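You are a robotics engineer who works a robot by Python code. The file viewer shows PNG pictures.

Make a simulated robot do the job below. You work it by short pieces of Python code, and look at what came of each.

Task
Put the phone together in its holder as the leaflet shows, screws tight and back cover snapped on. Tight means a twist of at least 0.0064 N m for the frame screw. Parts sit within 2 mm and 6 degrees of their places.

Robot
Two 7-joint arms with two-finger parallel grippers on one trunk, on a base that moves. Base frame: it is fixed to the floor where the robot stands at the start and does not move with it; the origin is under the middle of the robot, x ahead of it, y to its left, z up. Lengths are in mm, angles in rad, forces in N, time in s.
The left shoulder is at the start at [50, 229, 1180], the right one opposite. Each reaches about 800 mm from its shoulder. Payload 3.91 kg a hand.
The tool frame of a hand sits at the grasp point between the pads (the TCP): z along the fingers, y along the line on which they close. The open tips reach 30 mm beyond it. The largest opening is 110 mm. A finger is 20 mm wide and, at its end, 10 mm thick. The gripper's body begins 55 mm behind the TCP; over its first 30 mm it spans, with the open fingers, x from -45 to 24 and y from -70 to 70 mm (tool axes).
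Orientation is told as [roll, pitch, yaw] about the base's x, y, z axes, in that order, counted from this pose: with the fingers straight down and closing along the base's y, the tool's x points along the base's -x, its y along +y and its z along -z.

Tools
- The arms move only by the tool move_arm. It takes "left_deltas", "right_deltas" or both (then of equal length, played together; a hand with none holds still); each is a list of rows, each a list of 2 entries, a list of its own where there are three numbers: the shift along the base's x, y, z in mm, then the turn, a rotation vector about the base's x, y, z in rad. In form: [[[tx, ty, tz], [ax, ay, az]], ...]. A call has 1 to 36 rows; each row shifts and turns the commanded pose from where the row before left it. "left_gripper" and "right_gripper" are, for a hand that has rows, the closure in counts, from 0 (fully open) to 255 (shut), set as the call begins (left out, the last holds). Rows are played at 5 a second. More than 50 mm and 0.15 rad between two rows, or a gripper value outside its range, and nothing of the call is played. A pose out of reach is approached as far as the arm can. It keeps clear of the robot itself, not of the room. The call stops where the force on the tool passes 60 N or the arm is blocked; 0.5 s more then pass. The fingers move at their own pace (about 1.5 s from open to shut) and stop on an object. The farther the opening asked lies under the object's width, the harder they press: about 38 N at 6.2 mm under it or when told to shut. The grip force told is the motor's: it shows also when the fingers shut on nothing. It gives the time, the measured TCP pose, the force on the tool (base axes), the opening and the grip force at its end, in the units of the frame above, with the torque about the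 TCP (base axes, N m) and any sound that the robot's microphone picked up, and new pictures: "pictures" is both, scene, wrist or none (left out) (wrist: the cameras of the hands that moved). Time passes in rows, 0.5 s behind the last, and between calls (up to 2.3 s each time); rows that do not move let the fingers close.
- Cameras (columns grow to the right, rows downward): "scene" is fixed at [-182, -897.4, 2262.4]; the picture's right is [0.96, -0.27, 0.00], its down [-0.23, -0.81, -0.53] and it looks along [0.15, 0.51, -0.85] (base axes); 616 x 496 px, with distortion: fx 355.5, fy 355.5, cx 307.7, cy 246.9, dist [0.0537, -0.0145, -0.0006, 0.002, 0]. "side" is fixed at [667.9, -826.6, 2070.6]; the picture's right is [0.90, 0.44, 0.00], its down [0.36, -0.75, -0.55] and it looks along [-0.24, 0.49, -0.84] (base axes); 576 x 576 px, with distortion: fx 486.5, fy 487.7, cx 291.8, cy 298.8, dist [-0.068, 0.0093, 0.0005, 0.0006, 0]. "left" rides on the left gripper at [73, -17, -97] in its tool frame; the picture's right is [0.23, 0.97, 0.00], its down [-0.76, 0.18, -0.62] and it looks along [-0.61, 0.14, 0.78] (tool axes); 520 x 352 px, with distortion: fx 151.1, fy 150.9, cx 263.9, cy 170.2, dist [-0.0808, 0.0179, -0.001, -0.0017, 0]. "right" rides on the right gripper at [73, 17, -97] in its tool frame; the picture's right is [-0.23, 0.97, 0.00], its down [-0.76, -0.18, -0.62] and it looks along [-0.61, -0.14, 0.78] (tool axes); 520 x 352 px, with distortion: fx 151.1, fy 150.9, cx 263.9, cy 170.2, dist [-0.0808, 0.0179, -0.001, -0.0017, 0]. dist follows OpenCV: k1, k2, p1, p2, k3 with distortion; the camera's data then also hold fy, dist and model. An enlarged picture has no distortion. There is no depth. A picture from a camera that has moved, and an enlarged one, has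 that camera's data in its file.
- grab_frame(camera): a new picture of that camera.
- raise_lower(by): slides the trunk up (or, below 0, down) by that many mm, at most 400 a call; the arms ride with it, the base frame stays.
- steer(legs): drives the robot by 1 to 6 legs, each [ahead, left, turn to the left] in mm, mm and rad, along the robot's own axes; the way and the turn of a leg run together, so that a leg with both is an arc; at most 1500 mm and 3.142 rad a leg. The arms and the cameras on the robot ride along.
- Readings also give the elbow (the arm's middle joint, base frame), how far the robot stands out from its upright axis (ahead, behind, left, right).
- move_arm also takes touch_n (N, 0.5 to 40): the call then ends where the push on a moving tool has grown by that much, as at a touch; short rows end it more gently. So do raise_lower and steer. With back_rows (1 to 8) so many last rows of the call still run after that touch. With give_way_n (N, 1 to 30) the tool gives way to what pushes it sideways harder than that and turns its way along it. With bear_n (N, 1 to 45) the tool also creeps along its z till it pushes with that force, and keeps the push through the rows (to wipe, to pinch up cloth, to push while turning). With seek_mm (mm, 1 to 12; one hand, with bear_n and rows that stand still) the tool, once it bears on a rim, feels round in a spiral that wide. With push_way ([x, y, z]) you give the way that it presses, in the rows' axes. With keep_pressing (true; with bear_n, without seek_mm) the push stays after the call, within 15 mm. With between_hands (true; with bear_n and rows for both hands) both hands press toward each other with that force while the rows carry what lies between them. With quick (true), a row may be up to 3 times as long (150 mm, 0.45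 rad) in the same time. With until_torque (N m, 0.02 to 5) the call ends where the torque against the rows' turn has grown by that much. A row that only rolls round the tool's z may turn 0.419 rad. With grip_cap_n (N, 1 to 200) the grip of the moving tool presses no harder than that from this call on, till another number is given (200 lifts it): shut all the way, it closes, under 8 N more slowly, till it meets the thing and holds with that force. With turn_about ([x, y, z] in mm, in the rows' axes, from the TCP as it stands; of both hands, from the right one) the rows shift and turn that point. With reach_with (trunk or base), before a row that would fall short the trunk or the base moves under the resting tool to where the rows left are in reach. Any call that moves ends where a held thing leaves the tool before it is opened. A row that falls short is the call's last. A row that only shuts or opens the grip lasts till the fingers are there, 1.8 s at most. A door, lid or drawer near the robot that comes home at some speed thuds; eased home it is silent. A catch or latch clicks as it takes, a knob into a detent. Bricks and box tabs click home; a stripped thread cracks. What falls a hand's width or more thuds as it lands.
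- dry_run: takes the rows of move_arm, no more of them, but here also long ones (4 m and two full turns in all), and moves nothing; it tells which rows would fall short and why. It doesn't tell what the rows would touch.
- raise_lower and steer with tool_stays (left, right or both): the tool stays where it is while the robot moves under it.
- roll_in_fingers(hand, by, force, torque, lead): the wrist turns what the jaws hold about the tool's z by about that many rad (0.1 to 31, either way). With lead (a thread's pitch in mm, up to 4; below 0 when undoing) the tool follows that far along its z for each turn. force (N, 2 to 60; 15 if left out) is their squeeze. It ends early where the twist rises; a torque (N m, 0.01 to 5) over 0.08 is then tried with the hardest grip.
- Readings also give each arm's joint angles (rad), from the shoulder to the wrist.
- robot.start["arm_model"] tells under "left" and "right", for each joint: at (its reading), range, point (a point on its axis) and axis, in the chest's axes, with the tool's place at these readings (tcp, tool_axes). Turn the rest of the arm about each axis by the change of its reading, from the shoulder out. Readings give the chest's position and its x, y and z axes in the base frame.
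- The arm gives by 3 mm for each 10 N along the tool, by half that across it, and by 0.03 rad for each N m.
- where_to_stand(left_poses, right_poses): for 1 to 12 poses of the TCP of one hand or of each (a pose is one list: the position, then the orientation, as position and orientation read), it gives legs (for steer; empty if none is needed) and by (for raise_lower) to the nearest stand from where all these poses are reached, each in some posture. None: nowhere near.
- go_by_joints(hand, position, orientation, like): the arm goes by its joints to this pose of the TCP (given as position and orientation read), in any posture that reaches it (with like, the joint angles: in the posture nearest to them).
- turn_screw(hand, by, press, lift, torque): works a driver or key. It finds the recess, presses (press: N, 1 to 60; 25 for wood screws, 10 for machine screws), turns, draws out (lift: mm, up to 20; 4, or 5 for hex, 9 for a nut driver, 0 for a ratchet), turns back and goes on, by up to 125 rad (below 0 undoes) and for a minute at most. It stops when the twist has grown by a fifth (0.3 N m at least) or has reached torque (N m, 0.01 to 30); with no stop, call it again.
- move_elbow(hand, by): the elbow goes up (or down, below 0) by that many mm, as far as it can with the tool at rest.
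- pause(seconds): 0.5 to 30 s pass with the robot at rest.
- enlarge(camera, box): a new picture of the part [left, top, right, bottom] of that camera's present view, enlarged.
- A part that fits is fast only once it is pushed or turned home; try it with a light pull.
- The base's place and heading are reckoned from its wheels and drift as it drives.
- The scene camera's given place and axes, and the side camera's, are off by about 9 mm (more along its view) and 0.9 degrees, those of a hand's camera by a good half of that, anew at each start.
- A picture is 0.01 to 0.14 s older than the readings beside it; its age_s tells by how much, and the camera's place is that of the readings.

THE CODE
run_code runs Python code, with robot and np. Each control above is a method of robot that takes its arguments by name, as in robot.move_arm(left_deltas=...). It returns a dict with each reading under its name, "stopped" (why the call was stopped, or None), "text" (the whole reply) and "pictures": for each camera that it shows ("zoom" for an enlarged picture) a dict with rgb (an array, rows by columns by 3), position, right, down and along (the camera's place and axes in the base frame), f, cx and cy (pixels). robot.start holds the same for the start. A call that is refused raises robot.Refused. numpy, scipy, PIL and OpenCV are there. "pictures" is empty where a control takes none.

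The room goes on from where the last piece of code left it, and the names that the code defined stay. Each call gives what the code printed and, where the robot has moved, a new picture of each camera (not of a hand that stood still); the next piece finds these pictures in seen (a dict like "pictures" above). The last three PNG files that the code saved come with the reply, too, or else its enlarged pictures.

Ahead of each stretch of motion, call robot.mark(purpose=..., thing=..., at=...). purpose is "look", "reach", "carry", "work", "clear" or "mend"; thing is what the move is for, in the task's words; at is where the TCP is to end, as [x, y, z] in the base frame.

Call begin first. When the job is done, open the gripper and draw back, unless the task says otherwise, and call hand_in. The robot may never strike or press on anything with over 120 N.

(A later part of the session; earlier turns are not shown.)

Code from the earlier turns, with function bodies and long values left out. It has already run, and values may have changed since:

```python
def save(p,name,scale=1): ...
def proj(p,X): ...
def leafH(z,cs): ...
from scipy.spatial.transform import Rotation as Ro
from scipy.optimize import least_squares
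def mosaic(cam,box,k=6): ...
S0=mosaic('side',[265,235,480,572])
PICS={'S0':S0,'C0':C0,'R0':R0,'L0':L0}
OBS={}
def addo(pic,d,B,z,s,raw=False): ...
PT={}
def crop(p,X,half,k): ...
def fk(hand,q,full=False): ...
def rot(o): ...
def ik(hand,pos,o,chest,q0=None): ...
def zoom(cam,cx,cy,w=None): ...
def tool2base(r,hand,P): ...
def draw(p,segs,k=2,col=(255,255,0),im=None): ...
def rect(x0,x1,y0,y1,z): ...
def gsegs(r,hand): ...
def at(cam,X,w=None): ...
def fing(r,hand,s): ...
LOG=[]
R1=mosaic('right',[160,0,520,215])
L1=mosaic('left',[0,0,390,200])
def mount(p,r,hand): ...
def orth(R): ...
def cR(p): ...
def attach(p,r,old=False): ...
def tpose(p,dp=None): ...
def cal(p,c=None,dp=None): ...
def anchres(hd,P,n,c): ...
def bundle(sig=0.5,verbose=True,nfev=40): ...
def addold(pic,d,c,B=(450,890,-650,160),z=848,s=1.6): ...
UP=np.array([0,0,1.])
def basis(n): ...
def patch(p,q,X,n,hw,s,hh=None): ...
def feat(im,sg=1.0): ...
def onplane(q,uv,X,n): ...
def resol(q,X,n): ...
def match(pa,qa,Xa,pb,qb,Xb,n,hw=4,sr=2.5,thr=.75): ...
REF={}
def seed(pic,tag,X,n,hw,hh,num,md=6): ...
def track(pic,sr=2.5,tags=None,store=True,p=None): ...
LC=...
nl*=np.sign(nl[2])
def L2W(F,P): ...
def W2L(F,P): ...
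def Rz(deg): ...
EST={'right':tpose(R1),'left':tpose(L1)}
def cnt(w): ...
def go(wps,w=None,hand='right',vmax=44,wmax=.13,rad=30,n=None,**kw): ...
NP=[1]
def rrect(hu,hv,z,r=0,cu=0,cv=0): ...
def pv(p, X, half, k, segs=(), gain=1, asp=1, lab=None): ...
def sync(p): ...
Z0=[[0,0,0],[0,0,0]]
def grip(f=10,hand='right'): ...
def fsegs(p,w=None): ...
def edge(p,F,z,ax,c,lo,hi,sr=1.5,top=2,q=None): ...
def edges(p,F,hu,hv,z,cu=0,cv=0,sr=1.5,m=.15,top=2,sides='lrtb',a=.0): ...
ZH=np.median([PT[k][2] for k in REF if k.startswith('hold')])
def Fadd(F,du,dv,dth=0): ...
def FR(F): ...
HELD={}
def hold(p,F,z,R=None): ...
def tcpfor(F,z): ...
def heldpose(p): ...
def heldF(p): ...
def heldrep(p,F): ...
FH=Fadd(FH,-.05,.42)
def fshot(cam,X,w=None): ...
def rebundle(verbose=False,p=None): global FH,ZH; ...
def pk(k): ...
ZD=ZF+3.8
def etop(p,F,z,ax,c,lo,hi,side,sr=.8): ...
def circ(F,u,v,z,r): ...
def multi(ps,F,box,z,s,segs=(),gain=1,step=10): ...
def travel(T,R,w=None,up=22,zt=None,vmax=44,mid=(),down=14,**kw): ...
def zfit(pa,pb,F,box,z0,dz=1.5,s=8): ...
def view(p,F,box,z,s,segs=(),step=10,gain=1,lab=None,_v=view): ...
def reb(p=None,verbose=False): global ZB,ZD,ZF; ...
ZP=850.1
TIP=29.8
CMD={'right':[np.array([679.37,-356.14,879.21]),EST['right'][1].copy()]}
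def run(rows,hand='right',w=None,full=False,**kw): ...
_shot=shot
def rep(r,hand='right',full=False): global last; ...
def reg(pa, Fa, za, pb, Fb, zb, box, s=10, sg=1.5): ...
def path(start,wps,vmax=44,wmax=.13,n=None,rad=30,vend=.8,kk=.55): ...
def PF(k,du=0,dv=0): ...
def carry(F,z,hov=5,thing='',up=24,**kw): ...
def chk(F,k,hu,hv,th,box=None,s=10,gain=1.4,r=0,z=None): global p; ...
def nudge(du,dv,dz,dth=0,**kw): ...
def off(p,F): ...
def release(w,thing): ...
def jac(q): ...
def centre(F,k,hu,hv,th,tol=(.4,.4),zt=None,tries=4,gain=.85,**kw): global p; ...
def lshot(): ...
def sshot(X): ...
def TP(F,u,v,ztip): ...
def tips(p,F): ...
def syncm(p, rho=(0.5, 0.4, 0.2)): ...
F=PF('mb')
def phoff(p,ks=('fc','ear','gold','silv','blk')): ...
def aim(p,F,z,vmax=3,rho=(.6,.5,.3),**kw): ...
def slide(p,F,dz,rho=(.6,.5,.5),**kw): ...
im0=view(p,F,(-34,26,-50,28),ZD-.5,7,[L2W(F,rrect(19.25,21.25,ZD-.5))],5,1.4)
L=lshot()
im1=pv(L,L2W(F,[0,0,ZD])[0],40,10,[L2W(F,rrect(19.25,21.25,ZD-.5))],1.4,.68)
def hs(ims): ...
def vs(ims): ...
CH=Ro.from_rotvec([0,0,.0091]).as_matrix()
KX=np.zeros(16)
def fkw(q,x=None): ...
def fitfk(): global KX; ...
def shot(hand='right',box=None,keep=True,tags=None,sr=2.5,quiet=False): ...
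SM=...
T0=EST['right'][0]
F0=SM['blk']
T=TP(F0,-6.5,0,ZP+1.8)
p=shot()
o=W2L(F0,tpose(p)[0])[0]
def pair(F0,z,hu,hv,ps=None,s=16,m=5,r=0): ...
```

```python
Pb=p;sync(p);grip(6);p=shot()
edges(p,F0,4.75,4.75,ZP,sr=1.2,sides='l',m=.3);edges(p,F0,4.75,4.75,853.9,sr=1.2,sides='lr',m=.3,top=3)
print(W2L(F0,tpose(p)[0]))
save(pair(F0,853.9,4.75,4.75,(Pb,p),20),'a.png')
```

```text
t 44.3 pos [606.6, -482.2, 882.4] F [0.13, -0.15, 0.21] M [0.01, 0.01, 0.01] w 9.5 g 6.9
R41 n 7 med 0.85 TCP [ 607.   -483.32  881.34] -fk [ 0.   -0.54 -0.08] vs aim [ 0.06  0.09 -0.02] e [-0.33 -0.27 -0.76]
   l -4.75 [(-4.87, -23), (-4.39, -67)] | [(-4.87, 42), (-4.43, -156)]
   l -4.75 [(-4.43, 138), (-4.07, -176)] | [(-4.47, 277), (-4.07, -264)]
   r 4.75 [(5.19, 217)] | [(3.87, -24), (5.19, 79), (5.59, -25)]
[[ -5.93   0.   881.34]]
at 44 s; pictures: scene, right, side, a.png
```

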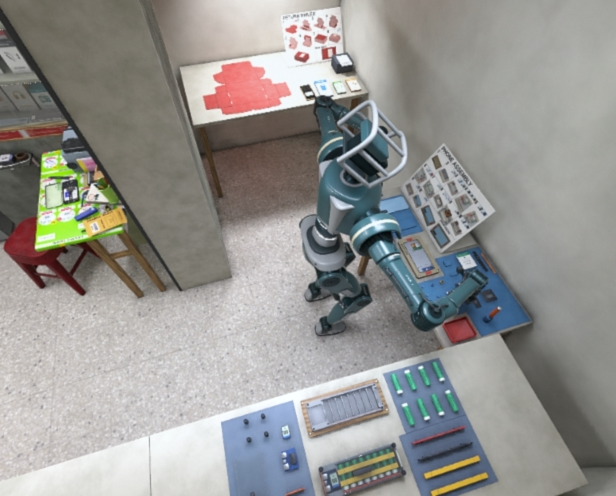

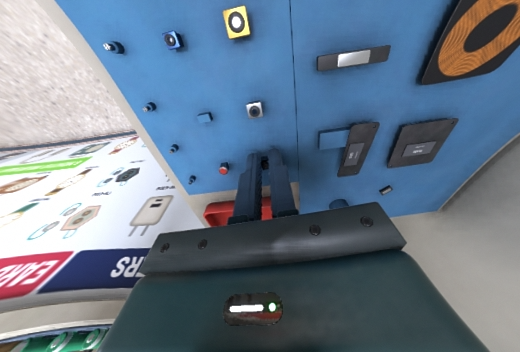

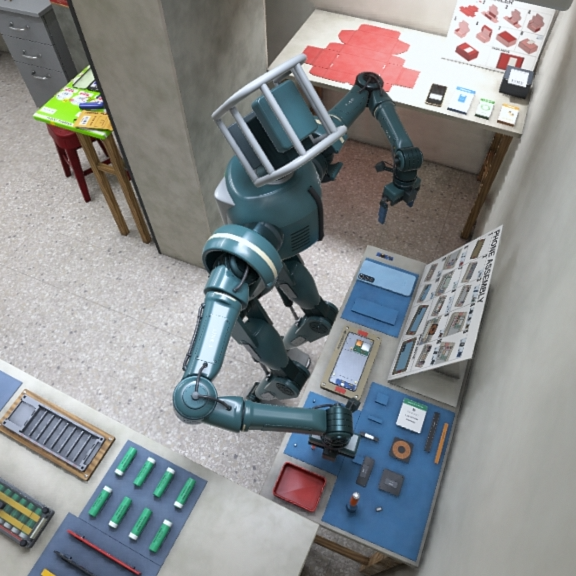

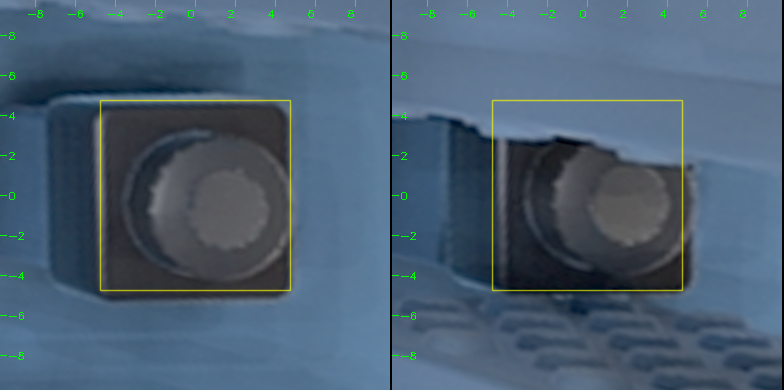

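```python
FP=Fadd(FH,.06,-.2,.14)
def PF(k,du=0,dv=0): d=pk(k);return Fadd(FP,d['cu']+du,d['cv']+dv)
def phoff(p,ks,sides='rb'):
    for k in ks: print(k);edges(p,FP,z=ZD,**pk(k),sr=.9,m=.3,sides=sides)
def chk(F,k,hu,hv,th,box=None,s=10,gain=1.4,r=0,z=None,new=True):
    global p
    if new: p=shot()
    heldrep(p,F);Fh,zh=heldF(p);print('   part bottom %.2f, tips %.2f above deck'%(zh-ZD,tpose(p)[0][2]-TIP-ZD))
    d=pk(k) if k else None;box=box or (-hu-8,hu+8,-hv-6,hv+6)
    save(view(p,F,box,z or ZD,s,([(L2W(FP,rrect(d['hu'],d['hv'],ZD,0,d['cu'],d['cv'])),(0,255,255))] if k else [])+[L2W(Fh,rrect(hu,hv,zh+th,r)),(L2W(Fh,rrect(hu,hv,zh,r)),(255,0,255))],5,gain),'a.png');return p
def tF(p):
    T,R=tpose(p);return [T[0],T[1],np.degrees(np.arctan2(R[1,1],R[0,1]))]
hold(p,Fadd(F0,.38,-.03,(tF(p)[2]%180)-F0[2]),ZP);syncm(p,(0,0,0));print(tF(p),F0)
F=PF('blk');carry(F,ZD,3,'black camera module',up=20)
p=chk(F,'blk',4.75,4.75,3.8,s=16,gain=1.7);phoff(p,('gold',),'lrb');phoff(p,('silv',),'l')
```

```text
[np.float64(607.0027190935399), np.float64(-483.3227139277723), np.float64(6.714261224320995)] [np.float64(607.6918771883754), np.float64(-489.2119745777294), 6.7]
t 47.2 pos [529.3, -185.5, 892.6] F [-0.6, 0.0, 0.4] M [0.01, 0.04, 0.07] w 9.5 g 7.0
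R42 n 28 med 0.20 TCP [ 529.83 -185.56  891.94] -fk [-0.06 -0.11 -0.1 ] vs aim [-0.42 -0.97 -0.34] e [-0.82 -0.67 -0.74]
held part in target frame [  1.02  -0.43 860.72] turn about u,v,z [ 0.06 -0.14  0.  ]
   part bottom 2.67, tips 4.09 above deck
gold
   l -79.50 [(-80.12, -49), (-79.56, -82)] | [(-80.08, -46), (-79.52, -90)]
   r -64.94 [(-65.76, -315), (-65.0, 357)] | [(-65.76, -300), (-64.96, 337)]
   b -34.36 [(-34.34, -508), (-33.98, 384)] | [(-34.34, -469), (-33.98, 328)]
silv
   l -61.96 [(-61.98, -68), (-61.3, 15)] | [(-62.02, -49), (-61.22, 20)]
at 47 s; pictures: scene, right, side, a.png
```

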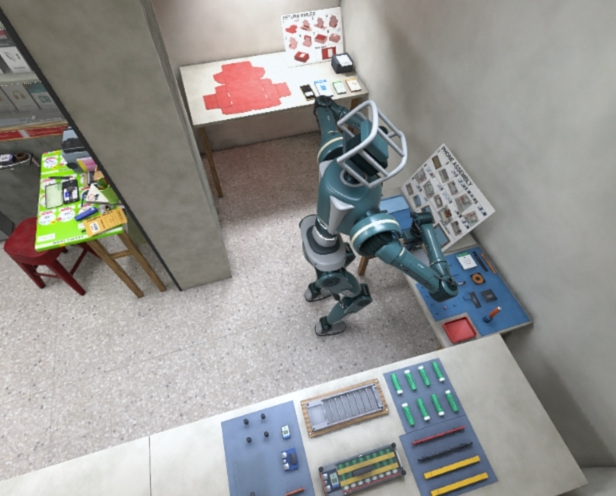

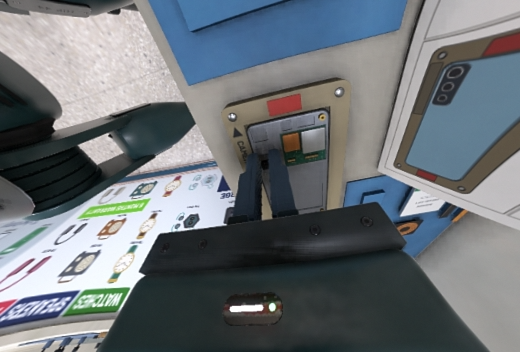

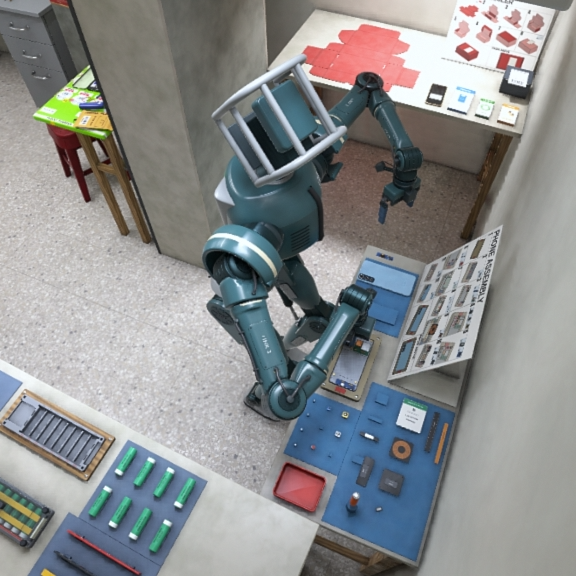

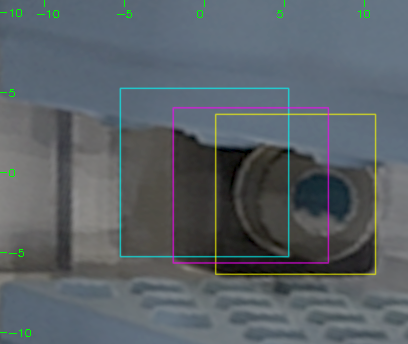

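```python
EM=np.array([-.45,.1,-.4])
def insert(F,k,hu,hv,th,depth=.8,ok=.45,tries=4,first=True,**kw):
    global p
    if first: aim(p,F,ZD-depth);chk(F,k,hu,hv,th,**kw)
    for i in range(tries):
        o=off(p,F)
        if o[2]<ZD-ok: return True
        fz=max(0,last['right_force'][2]);dz=ZD-depth-o[2]
        if fz>1.2:
            syncm(p,(.7,.7,1));Rm=FR(F);o2=W2L(F,EST['right'][0]+EST['right'][1]@HELD['t'])[0]
            run([[(Rm@[-o2[0],-o2[1],.3*fz]).tolist(),[0,0,0]],[[0,0,.5*dz],[0,0,0]],[[0,0,.5*dz],[0,0,0]],Z0])
        else: slide(p,F,dz)
        chk(F,k,hu,hv,th,**kw)
    return off(p,F)[2]<ZD-ok
print(insert(F,'blk',4.75,4.75,3.8,s=16,gain=1.7,tries=3))
```

```text
t 48.0 pos [529.2, -184.5, 888.1] F [0.7, 0.3, 1.1] M [0.0, 0.02, -0.01] w 9.5 g 6.7
R43 n 27 med 0.16 TCP [ 529.81 -185.56  888.25] -fk [ 0.1  -0.15  0.27] vs aim [-0.39 -1.04 -0.22] e [-1.06 -1.32 -0.72]
held part in target frame [  1.01  -0.39 857.03] turn about u,v,z [ 0.15 -0.13  0.03]
   part bottom -1.02, tips 0.41 above deck
True
at 48 s; pictures: scene, right, side, a.png
```

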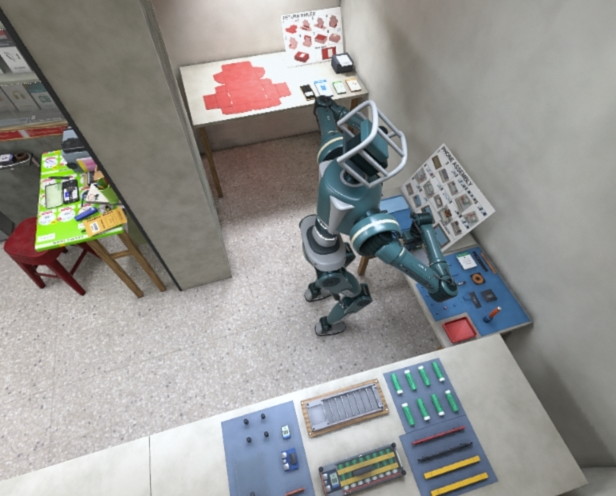

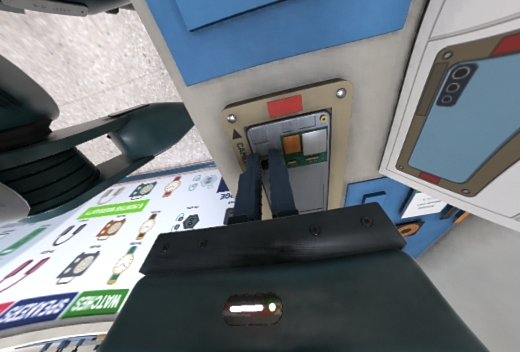

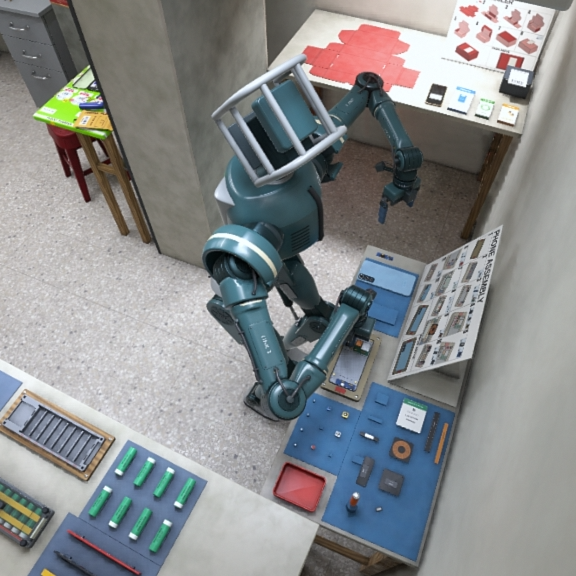

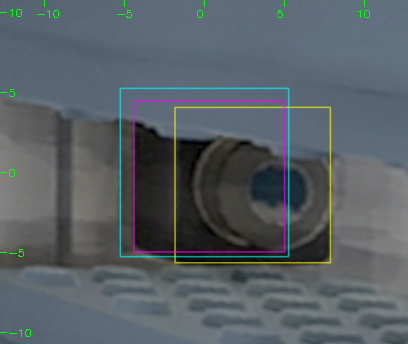

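```python
def lv(F,hu,hv,th,half=14,k=24,held=True,asp=.6,gain=1.8,zb=None,r=0):
    global L
    L=lshot()
    if held: Fh,zh=heldF(p)
    else: Fh,zh=F,(ZD-1.5 if zb is None else zb)
    X=L2W(F,[0,0,zh+1])[0];sg=[L2W(Fh,rrect(hu,hv,zh+th,r)),(L2W(Fh,rrect(hu,hv,zh,r)),(255,0,255))]
    return hs([pv(L,X,half,k,(),gain,asp),pv(L,X,half,k,sg,gain,asp)])
S1=sshot(L2W(F,[0,0,ZD])[0]);Fh,zh=heldF(p)
save(vs([lv(F,4.75,4.75,3.8,half=12),hs([pv(q_,L2W(F,[0,0,ZD])[0],12,24,[L2W(Fh,rrect(4.75,4.75,zh+3.8))],1.8,.7) for q_ in(S1,p)])]),'a.png')
```

```text
at 48 s; pictures: a.png
```

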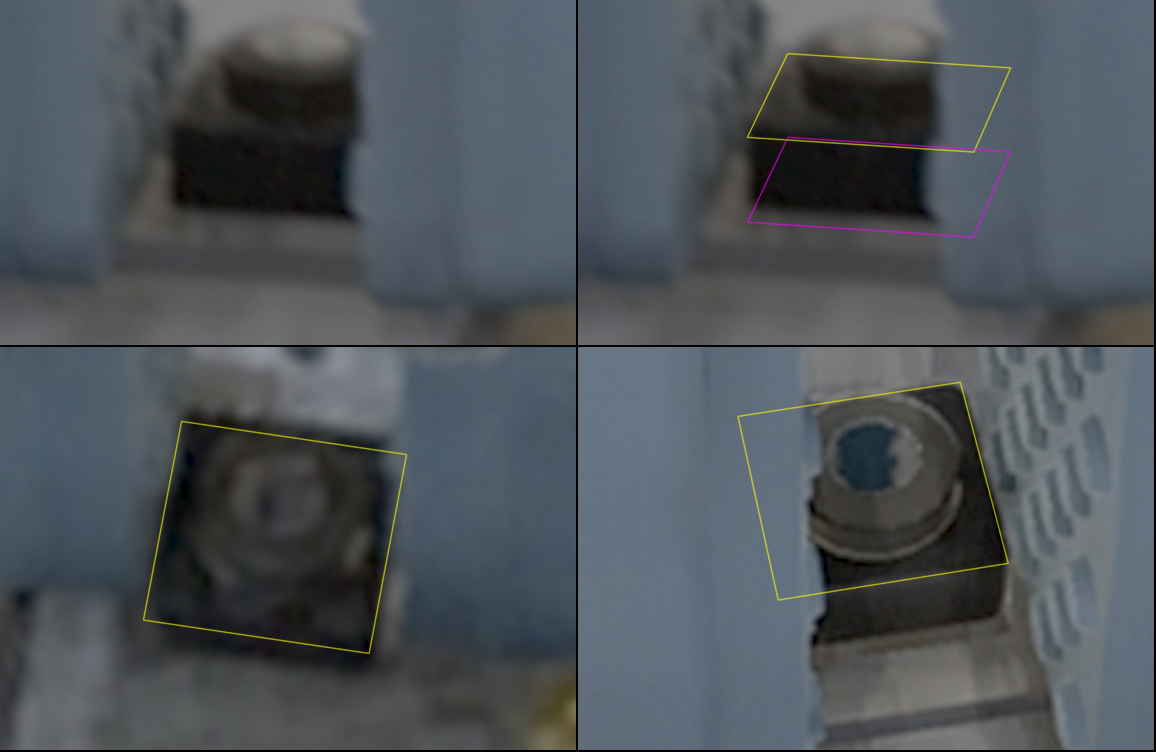

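```python
def alongray(p,dz):
    X,R=heldpose(p);C=cal(p)['position'];d=(C-X);d=d/d[2]*dz;T,Rt=tpose(p);HELD['t']=HELD['t']+Rt.T@d
alongray(p,.7);heldrep(p,F)
sync(p);nudge(-.45,.25,.15)
p=chk(F,'blk',4.75,4.75,3.8,s=16,gain=1.7)
```

```text
held part in target frame [  0.52  -0.3  857.73] turn about u,v,z [ 0.15 -0.13  0.03]
t 48.3 pos [529.4, -184.8, 887.8] F [-0.1, -1.2, 1.1] M [-0.02, 0.04, 0.01] w 9.5 g 6.1
R45 n 27 med 0.19 TCP [ 529.92 -184.73  888.36] -fk [-0.44 -0.5  -0.03] vs aim [-0.12  0.36 -0.05] e [-1.19 -0.96 -0.76]
held part in target frame [ -0.31  -0.2  857.83] turn about u,v,z [ 0.06 -0.12  0.04]
   part bottom -0.21, tips 0.51 above deck
at 48 s; pictures: scene, side, a.png
```

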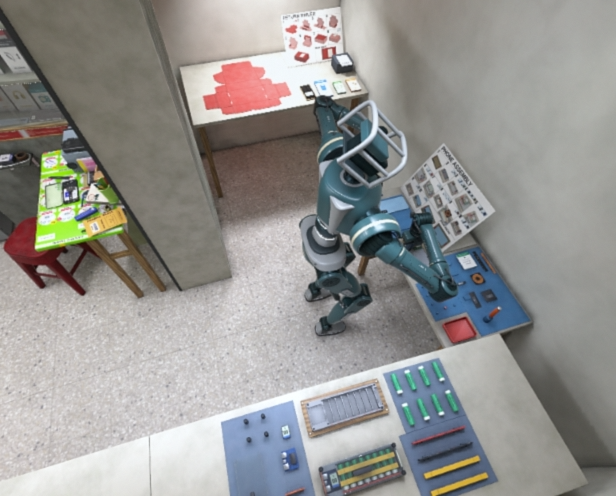

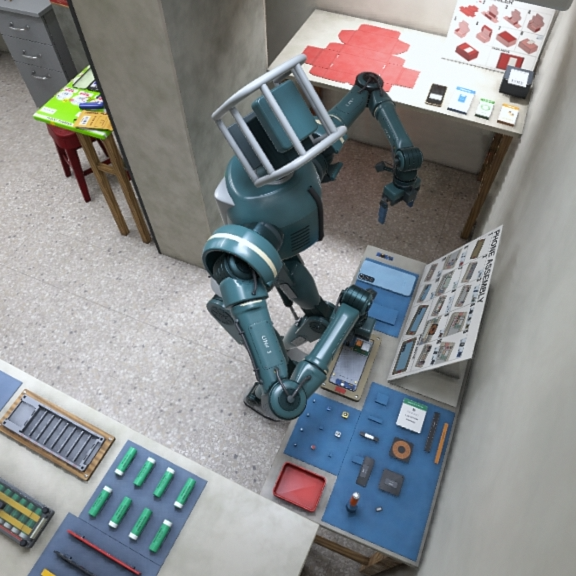

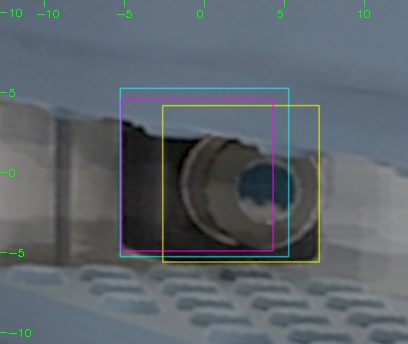

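```python
def letgo(w,thing,up=14,wait=1):
    sync(p);robot.mark(purpose='clear',thing=thing,at=(EST['right'][0]+[0,0,up]).tolist())
    return run([Z0]*wait+[[[0,0,up*f],[0,0,0]] for f in(.15,.4,.45)],w=w)
def seat(F,hu,hv,th,half=12,k=22,r=0,zb=None,gain=1.7,asp=.6):
    global p,L,S1
    zb=ZD-1.5 if zb is None else zb
    p=shot();L=lshot();X=L2W(F,[0,0,zb+th/2])[0];S1=sshot(X);sg=[L2W(F,rrect(hu,hv,zb+th,r))]
    save(vs([hs([pv(L,X,half,k,sg,gain,asp),pv(S1,X,half,k,sg,gain,asp)]),view(p,F,(-hu-half*.6,hu+half*.6,-hv-3,hv+3),zb+th,k*.75,sg,5,gain)]),'a.png')
letgo(14,'black camera module')
seat(F,4.75,4.75,3.8)
```

```text
t 49.8 pos [530.1, -184.7, 902.0] F [0.0, -0.4, -0.3] M [-0.01, -0.02, -0.02] w 13.9 g 0.0
R46 n 27 med 0.10 TCP [ 530.17 -185.28  901.74] -fk [-0.58 -0.12 -0.88] vs aim [ 0.25 -0.55 -0.62] e [-0.94 -1.5  -1.39]
at 50 s; pictures: scene, right, side, a.png
```

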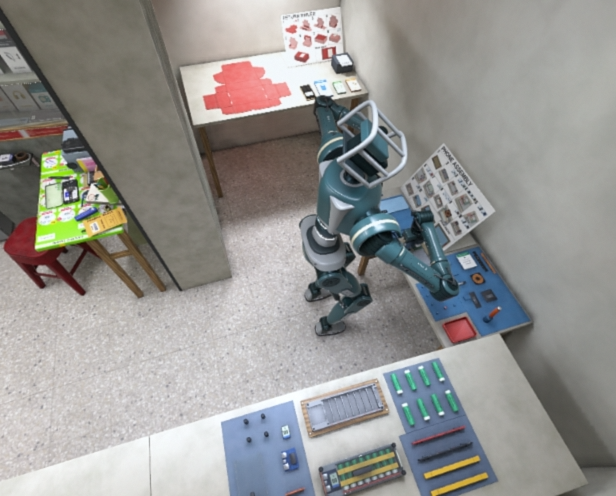

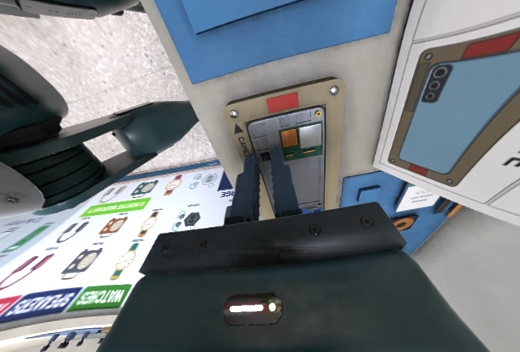

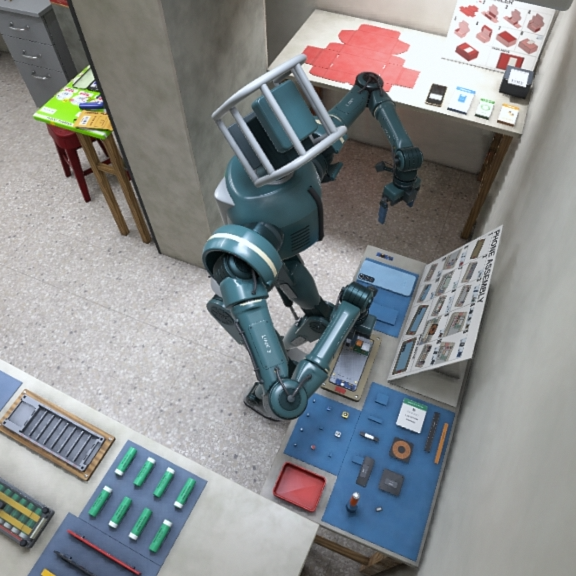

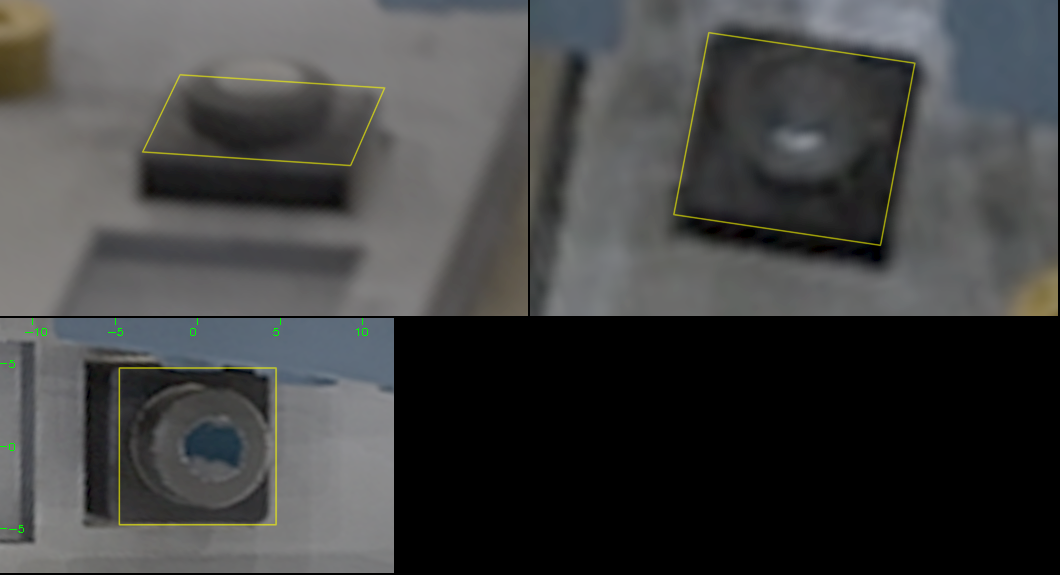

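```python
FP=Fadd(FP,-.06,0)
seed('R40','spk',[678,-406,853.4],UP,7,28,6,4);seed('R40','ped',[560,-437,850.1],UP,7,8,4,3);seed('R40','main',[770,-490,852],UP,28,28,6,6);seed('R40','ped',[677,-472,850.1],UP,13,14,3,6)
for n_ in('S0','R1','L1','C0','R41','R15','R16'): print(n_,len(track(n_,2,tags=['spk','ped','main'])),end='; ')
F_old=list(FH);reb();dF=W2L(F_old,[FH[0],FH[1],0])[0];FP=Fadd(FP,dF[0],dF[1],FH[2]-F_old[2]);fitfk()
print(tpose(PICS['R40'])[0],[ (k,PT[k][2].round(2)) for k in REF if k[:3] in('ped','spk') and sum((k,pp) in OBS for pp in PICS)>2])
def reach(F0,thing,du=0,dv=0,zt=2.2,w=20,yaw=-90,up=0,**kw):
    global p,Pb
    syncm(p,(0,0,0));T0=EST['right'][0];T=TP(F0,du,dv,ZP+zt);robot.mark(purpose='reach',thing=thing,at=T.tolist());z=max(T0[2]+up,T[2]+18)
    go(([(T0+[0,0,up],None)] if up else [])+[([T[0],T[1],z],Rz(F0[2]+yaw)),(T,None)],w=w,rad=16,**kw)
    p=shot();Pb=p;o=W2L(F0,tpose(p)[0])[0];print('TCP in part frame',o[:2],'tips above stand %.2f'%(o[2]-TIP-ZP))
F0=SM['silv'];reach(F0,'silver camera module',du=-1,zt=2.2,w=20)
save(pair(F0,854,5.75,5.75),'a.png')
```

```text
S0 8; R1 18; L1 16; C0 19; R41 22; R15 5; R16 5; shift at holder [ 0.12  0.15 -0.09] -0.029718792522300745
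fk rms [0.21 0.22 0.27] [0.04 0.05 0.05] 28
[ 606.83 -483.08  881.58] [('spk_0', np.float64(853.78)), ('spk_1', np.float64(853.69)), ('spk_2', np.float64(853.7)), ('spk_3', np.float64(853.85)), ('spk_4', np.float64(852.62)), ('spk_5', np.float64(853.42)), ('ped_4', np.float64(849.8)), ('ped_5', np.float64(849.45))]
t 52.5 pos [603.7, -433.4, 882.7] F [0.2, -0.3, -0.6] M [-0.02, -0.02, 0.02] w 19.3 g 0.1
R48 n 23 med 0.34 TCP [ 604.4  -432.75  881.88] -fk [-0.08 -0.41  0.25] vs aim [-0.07 -0.03 -0.22] e [-0.52  0.07 -0.62]
TCP in part frame [-0.98 -0.07] tips above stand 1.98
at 52 s; pictures: scene, right, side, a.png
```

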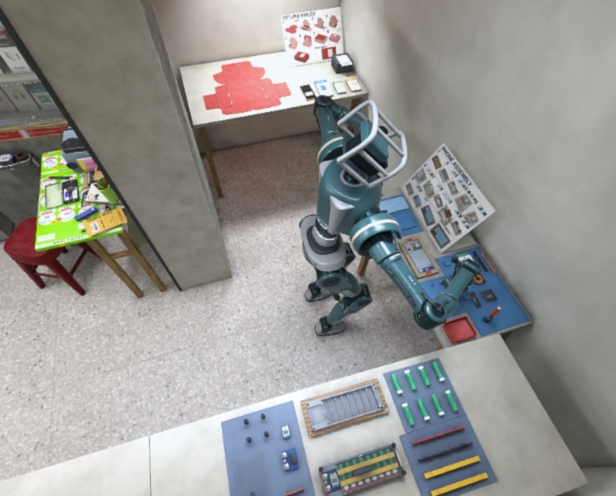

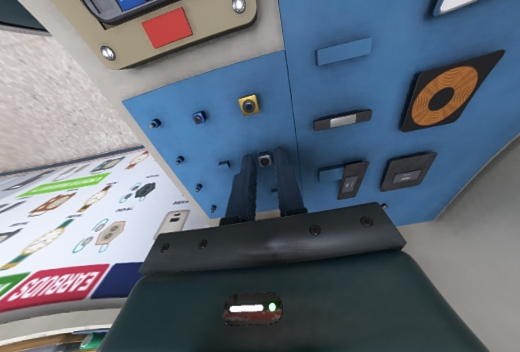

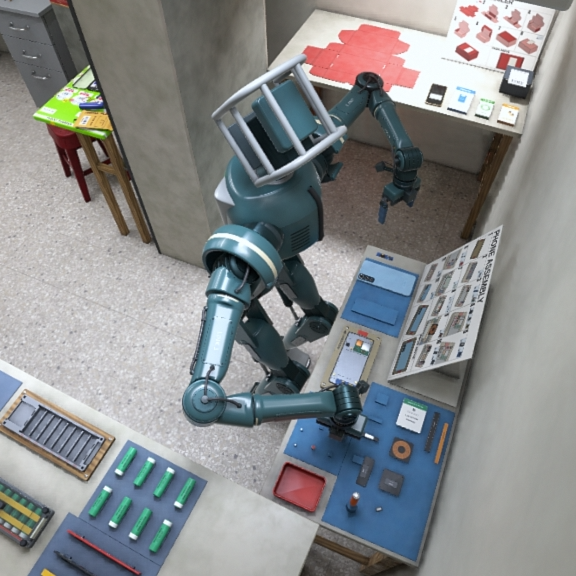

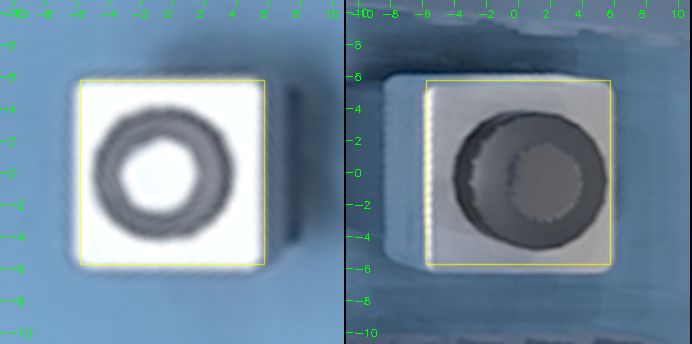

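```python
def take(F0,ztop,hu,hv,f=6,box=None):
    global p
    sync(p);grip(f);p=shot()
    Fh=reg(Pb,F0,ztop,p,F0,ztop,box or(-hu-1,hu+1,-hv*.9,hv*.3),s=14,sg=2)
    print('TCP in part frame',W2L(Fh,tpose(p)[0])[0],'yaw diff %.2f'%(((tF(p)[2]-Fh[2])+45)%90-45));return Fh
F0=Fadd(F0,.1,-.3);Fh=take(F0,854.15,5.8,5.8)
im=pair(Fh,854.15,5.8,5.8,(p,))
if abs(last['right_gripper_width']-11.5)<.6:
    o=W2L(Fh,tpose(p)[0])[0];hold(p,Fadd(Fh,0,o[1]/2,tF(p)[2]-Fh[2]),ZP);syncm(p,(0,0,0))
    F=PF('silv');carry(F,ZD,3.5,'silver camera module',up=20)
    chk(F,'silv',5.8,5.8,4.05,s=14,gain=1.4);phoff(p,('gold',),'rb')
    save(hs([im,lv(F,5.8,5.8,4.05,half=11,k=22,gain=1.3)]),'b.png')
```

```text
t 53.4 pos [603.6, -433.7, 882.5] F [0.21, 0.49, 0.2] M [0.03, 0.03, 0.01] w 11.3 g 14.9
R49 n 23 med 0.31 TCP [ 604.38 -433.02  881.69] -fk [ 0.07 -0.25  0.62] vs aim [-0.02 -0.27 -0.19] e [-0.54 -0.2  -0.81]
reg [ 0.33  0.26 -0.24] ncc 0.97
TCP in part frame [ -1.14  -0.07 881.69] yaw diff 0.40
t 56.1 pos [528.4, -174.9, 894.1] F [0.2, 0.3, -0.5] M [0.0, -0.01, 0.01] w 11.3 g 14.3
R50 n 20 med 0.17 TCP [ 529.43 -174.48  893.09] -fk [ 0.21 -0.24  0.94] vs aim [-0.41  0.59  0.04] e [-0.86  0.69 -0.36]
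held part in target frame [ -0.62  -0.36 861.5 ] turn about u,v,z [0.04 0.02 0.05]
   part bottom 3.54, tips 5.33 above deck
gold
   r -64.94 [(-65.2, 346)] | [(-65.2, 285), (-64.08, -68)]
   b -34.36 [(-34.3, -437), (-33.98, 323)] | [(-34.3, -443), (-33.98, 296)]
at 56 s; pictures: scene, right, side, a.png, b.png
```

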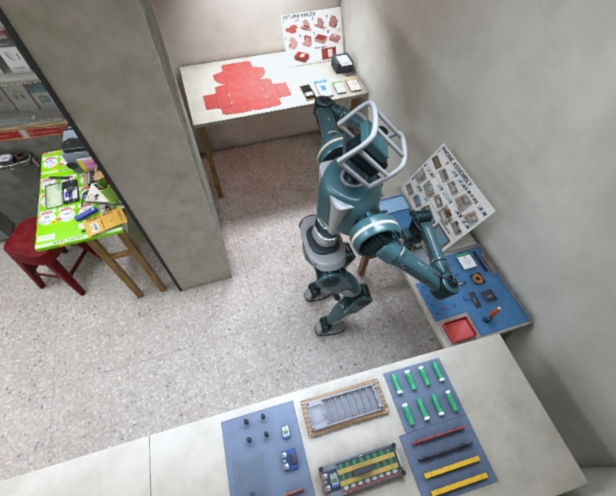

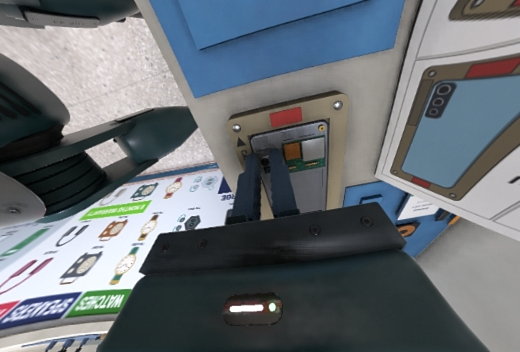

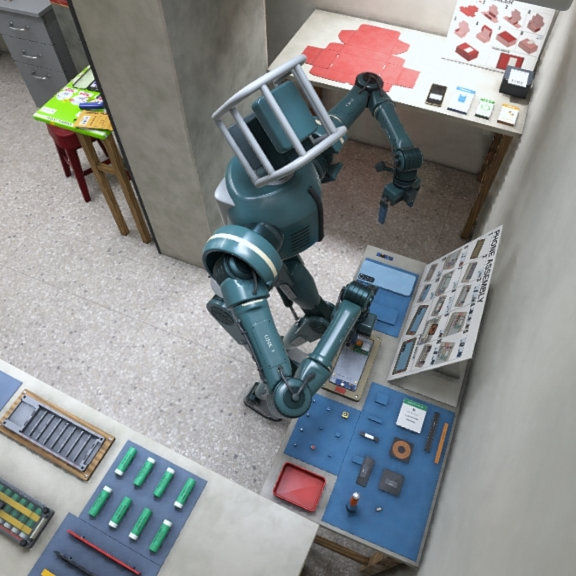

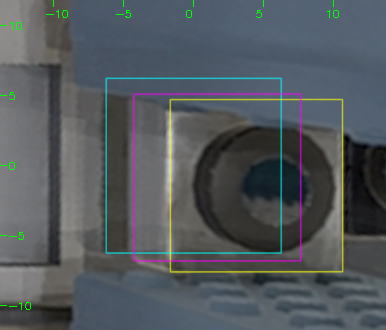

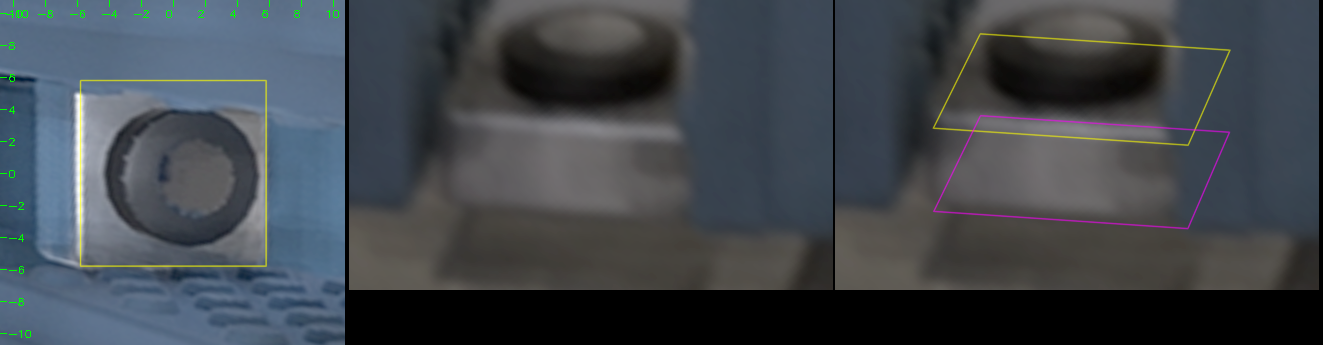

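```python
seed('R46','hold',L2W(FH,[-92,0,ZH+.6])[0],UP,9,17,4,6);seed('R46','hold',L2W(FH,[-68,-47.5,ZH])[0],UP,18,7,10,2.5)
seed('R46','mat',[563,-60,850.1],UP,25,75,4,20);seed('R46','mat',[560,-107,842.2],UP,8,95,3,30)
seed('R46','pcb',L2W(FP,[-37,10,ZD-.5])[0],UP,8,18,14,2.5);seed('R35','leaf',LC[2]*.62+LC[3]*.2+LC[0]*.04+LC[1]*.14+[-1.5,.5,3.5],nl,70,45,40,7)
for n_ in('R8','R10','R13','R19','R31','R35','R38','R42','R43','R45','R46','R50','S0','L1','R1','C0','L11','R2','R33'):
    tg=['hold','leaf']+(['mat'] if n_ not in('S0','L1','R1','C0','R2') else [])+(['pcb'] if n_ in('R42','R43','R45','R50') else [])
    print(n_,len(track(n_,2.5,tags=tg)),end='; ')
def reb2(p=None):
    global FP
    F_old=list(FH);rel=W2L(FH,[FP[0],FP[1],0])[0];dt=FP[2]-FH[2];reb(p);FP=Fadd(FH,rel[0],rel[1],dt);fitfk()
print(tpose(p)[0]);reb2();print(tpose(p)[0],ZH)
chk(F:=PF('silv'),'silv',5.8,5.8,4.05,s=14,gain=1.4,new=False);phoff(p,('gold',),'lrb');phoff(p,('fc',),'lrb')
save(lv(F,5.8,5.8,4.05,half=11,k=22,gain=1.3),'b.png')
```

```text
R8 28; R10 30; R13 30; R19 9; R31 14; R35 34; R38 40; R42 47; R43 45; R45 45; R46 19; R50 38; S0 136; L1 101; R1 105; C0 12; L11 26; R2 25; R33 5; [ 529.43 -174.48  893.09]
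shift at holder [-0.01 -0.02  0.02] -0.005383323722515599
fk rms [0.2  0.23 0.27] [0.04 0.05 0.05] 30
[ 529.46 -174.46  893.29] 856.1783755877411
held part in target frame [ -0.64  -0.35 861.7 ] turn about u,v,z [-0.01 -0.01  0.05]
   part bottom 3.72, tips 5.51 above deck
gold
   l -79.50 [(-80.2, -53), (-79.68, -71)] | [(-80.08, -50), (-79.64, -70)]
   r -64.94 [(-65.12, 346)] | [(-65.12, 284)]
   b -34.36 [(-34.34, -431), (-33.98, 326)] | [(-34.34, -443), (-34.02, 294)]
fc
   l -80.04 [(-80.58, -47), (-80.1, -148)] | [(-80.62, -49), (-80.1, -185)]
   r -70.44 [(-70.58, 374)] | [(-70.58, 353)]
   b -5.80 [(-5.78, -199), (-5.42, 59)] | [(-5.82, -188)]
at 56 s; pictures: a.png, b.png
```

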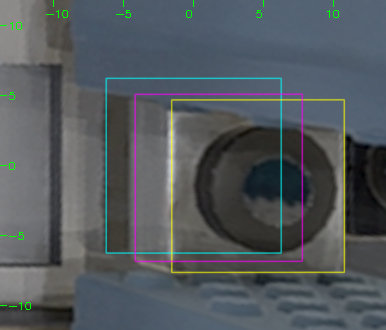

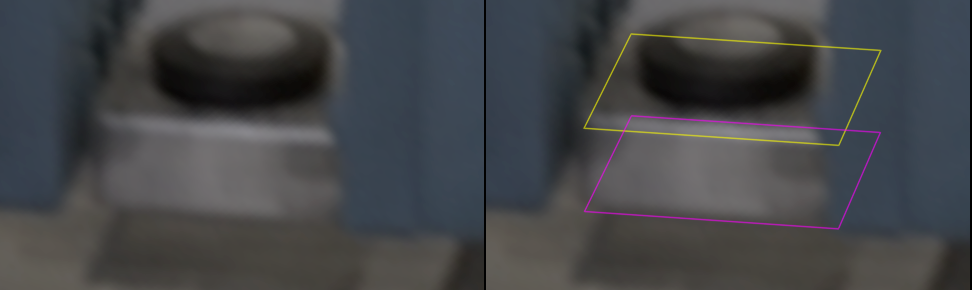

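```python
FP=Fadd(FP,-.12,0);F=PF('silv');alongray(p,.45)
ok=insert(F,'silv',5.8,5.8,4.05,depth=.85,ok=.5,tries=3,s=14);print(ok)
save(lv(F,5.8,5.8,4.05,half=11,k=20,gain=1.3),'b.png')
```

```text
t 56.8 pos [529.7, -175.3, 888.7] F [-0.1, -0.7, 0.7] M [0.01, 0.02, 0.06] w 11.3 g 14.6
R53 n 48 med 0.32 TCP [ 529.59 -175.73  888.57] -fk [0.39 0.34 1.38] vs aim [-0.2  -0.47  0.3 ] e [-0.88 -0.06 -0.02]
held part in target frame [  0.46  -0.22 857.43] turn about u,v,z [-0.01 -0.    0.04]
   part bottom -0.55, tips 0.79 above deck
True
at 57 s; pictures: scene, right, side, a.png, b.png
```

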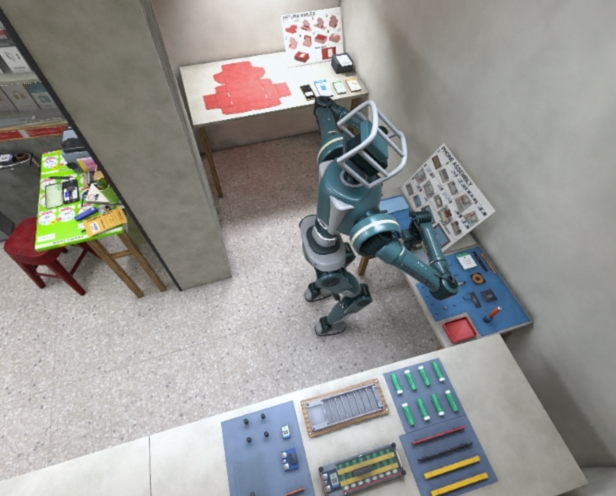

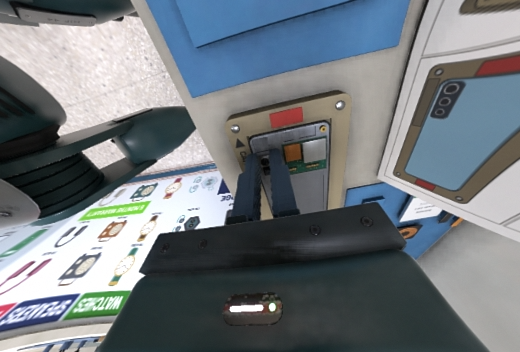

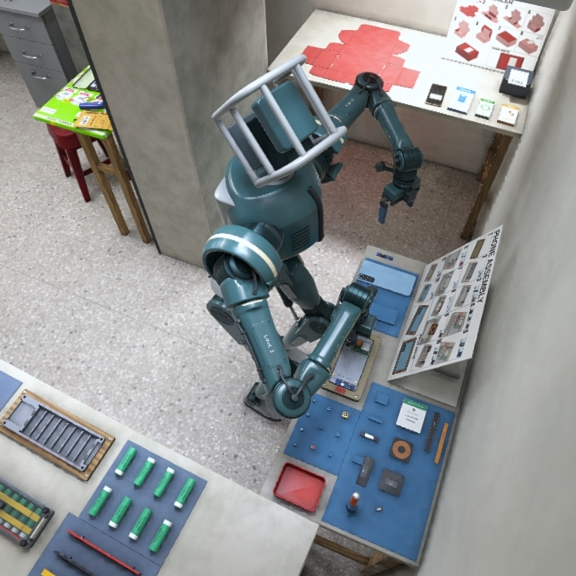

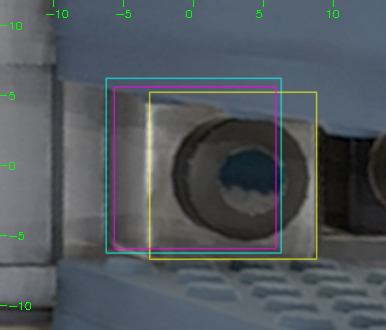

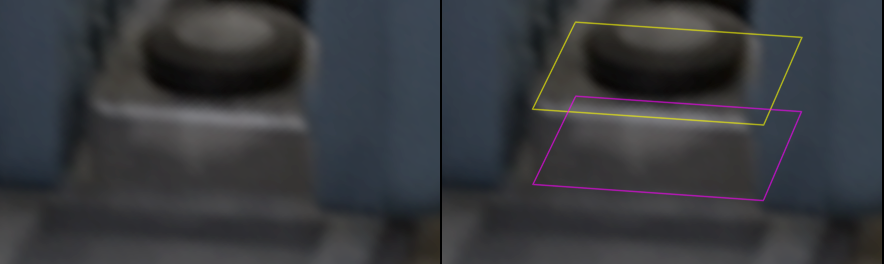

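```python
print([l['chest position'] for l in LOG[-7:]])
letgo(15.5,'silver camera module')
seat(F,5.8,5.8,4.05,gain=1.3)
```

```text
[[216.4, -58.2, 1179.8], [216.5, -58.3, 1179.7], [216.5, -58.2, 1179.8], [216.5, -58.2, 1179.8], [216.5, -58.2, 1179.8], [215.8, -58.8, 1177.4], [215.8, -58.9, 1177.4]]
t 58.2 pos [529.7, -175.7, 901.8] F [0.3, 0.2, -0.1] M [0.0, -0.01, -0.01] w 15.2 g 0.0
R55 n 51 med 0.24 TCP [ 530.31 -175.47  901.14] -fk [-0.13 -0.35  0.73] vs aim [ 0.72  0.26 -1.43] e [-0.16  0.19 -1.45]
at 58 s; pictures: scene, right, side, a.png
```

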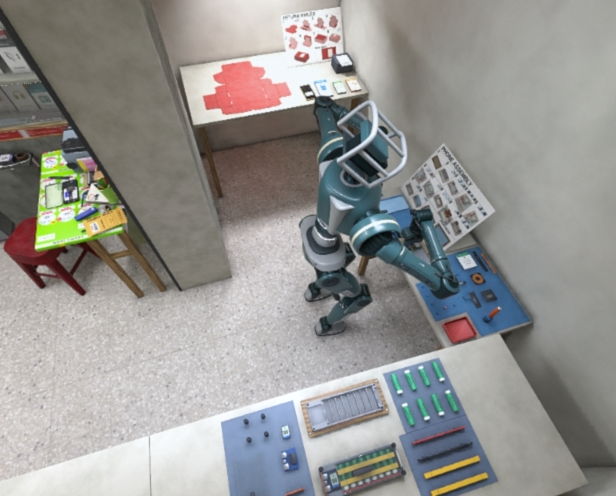

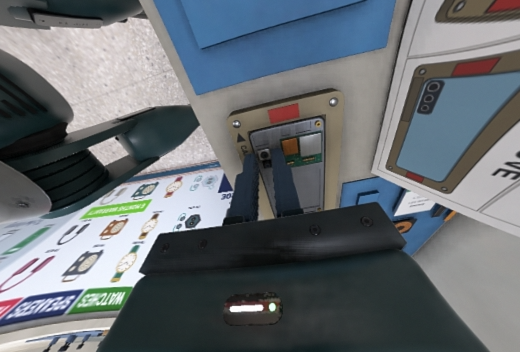

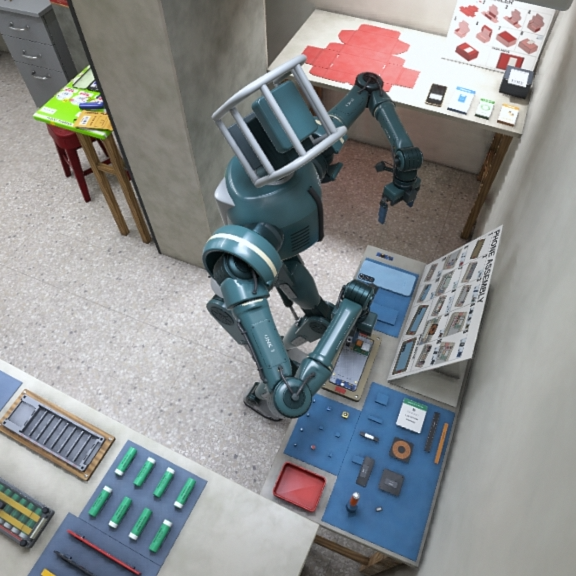

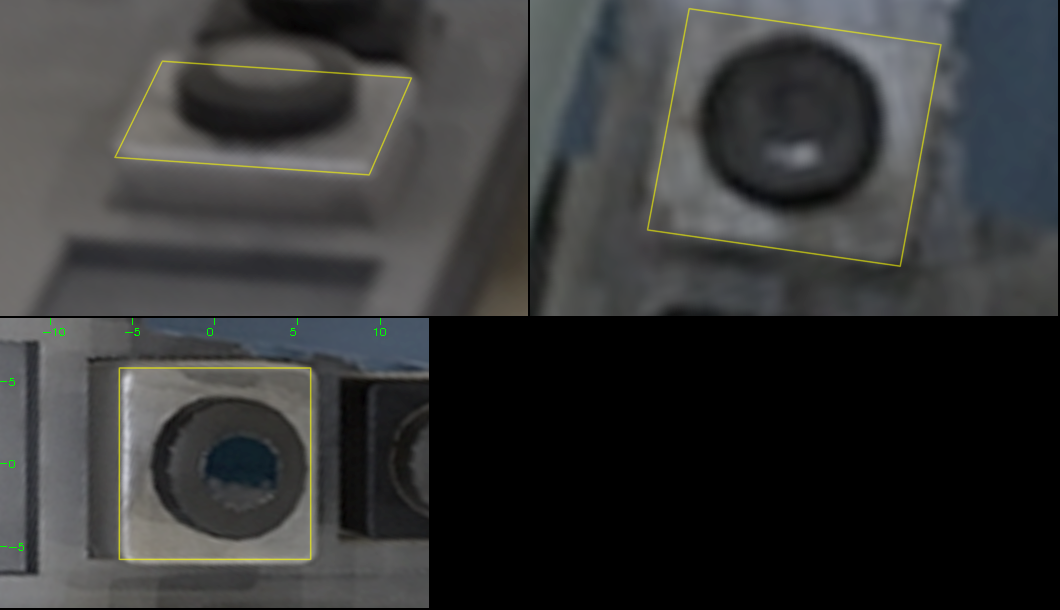

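```python
FKO=np.array([0.,0,0]);_fkw=fkw
def shot(hand='right',box=None,keep=True,tags=None,sr=2.5,quiet=False):
    global FKO
    if hand=='left': return _shot(hand,box,keep,tags,sr,True)
    p=attach(mosaic(hand,box or [40,0,500,215]),last);NP[0]+=1;n='R%d'%NP[0];p.update(name=n,cmd=EST[hand],q=last['right_joint angles'],chest=last['chest position'],CMD=[a.copy() for a in CMD['right']])
    Tk,Rk=fkw(p['q']);Tk=Tk+FKO;sg=.35
    if np.linalg.norm(Tk-p['Tp'])>3: Tk=p['Tp'];sg=.7;print('   (trunk moved)')
    d0=np.r_[Tk-p['Tp'],Ro.from_matrix(Rk@p['TR'].T).as_rotvec()];p['dp']=d0.copy();med=-1
    for it in range(2):
        o=track(n,sr if it==0 else 1.0,tags,False,p);o={k:v for k,v in o.items() if sum((k,pp) in OBS for pp in PICS)>1}
        if len(o)<2: break
        X=np.array([PT[k] for k in o]);uv=np.array(list(o.values()))
        def f(d):
            e=(proj(cal(p,None,d),X)-uv)/.45;w=1/np.sqrt(1+(e**2).sum(1)/4)
            return np.r_[(e*w[:,None]**.75).ravel(),(d-d0)/np.array([sg,sg,sg,.0009,.0009,.0009])]
        p['dp']=least_squares(f,p['dp'],x_scale=[1,1,1,.005,.005,.005]).x;med=np.median(np.linalg.norm(proj(cal(p),X)-uv,axis=1))
    if keep:
        PICS[n]=p
        for k in o: OBS[(k,n)]=o[k]
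    T,R=tpose(p);print(n,'n',len(o),'med %.2f'%med,'TCP',T,'-fk',T-Tk,'vs aim',T-EST[hand][0],'e',T-CMD['right'][0])
    if len(o)>=20: FKO=FKO+(.5 if sg<.5 else 1)*(T-fkw(p['q'])[0]-FKO)
    return p
FKO=np.mean([tpose(PICS[n_])[0]-fkw(PICS[n_]['q'])[0] for n_ in('R50','R53','R55')],0);print(FKO)
F0=SM['gold'];reach(F0,'gold camera module',du=-1,zt=2.4,w=22)
save(pair(F0,854.3,6.8,6.8),'a.png')
```

```text
[ 0.18 -0.09 -1.23]
t 60.6 pos [601.7, -378.1, 881.4] F [0.1, 0.7, -0.3] M [0.01, 0.03, -0.01] w 22.1 g 0.1
R57 n 25 med 0.25 TCP [ 601.56 -377.41  881.68] -fk [0.42 0.47 0.53] vs aim [-0.33  0.21 -0.62] e [-0.78  0.31 -1.02]
TCP in part frame [-1.23 -0.32] tips above stand 1.78
at 61 s; pictures: scene, right, side, a.png
```

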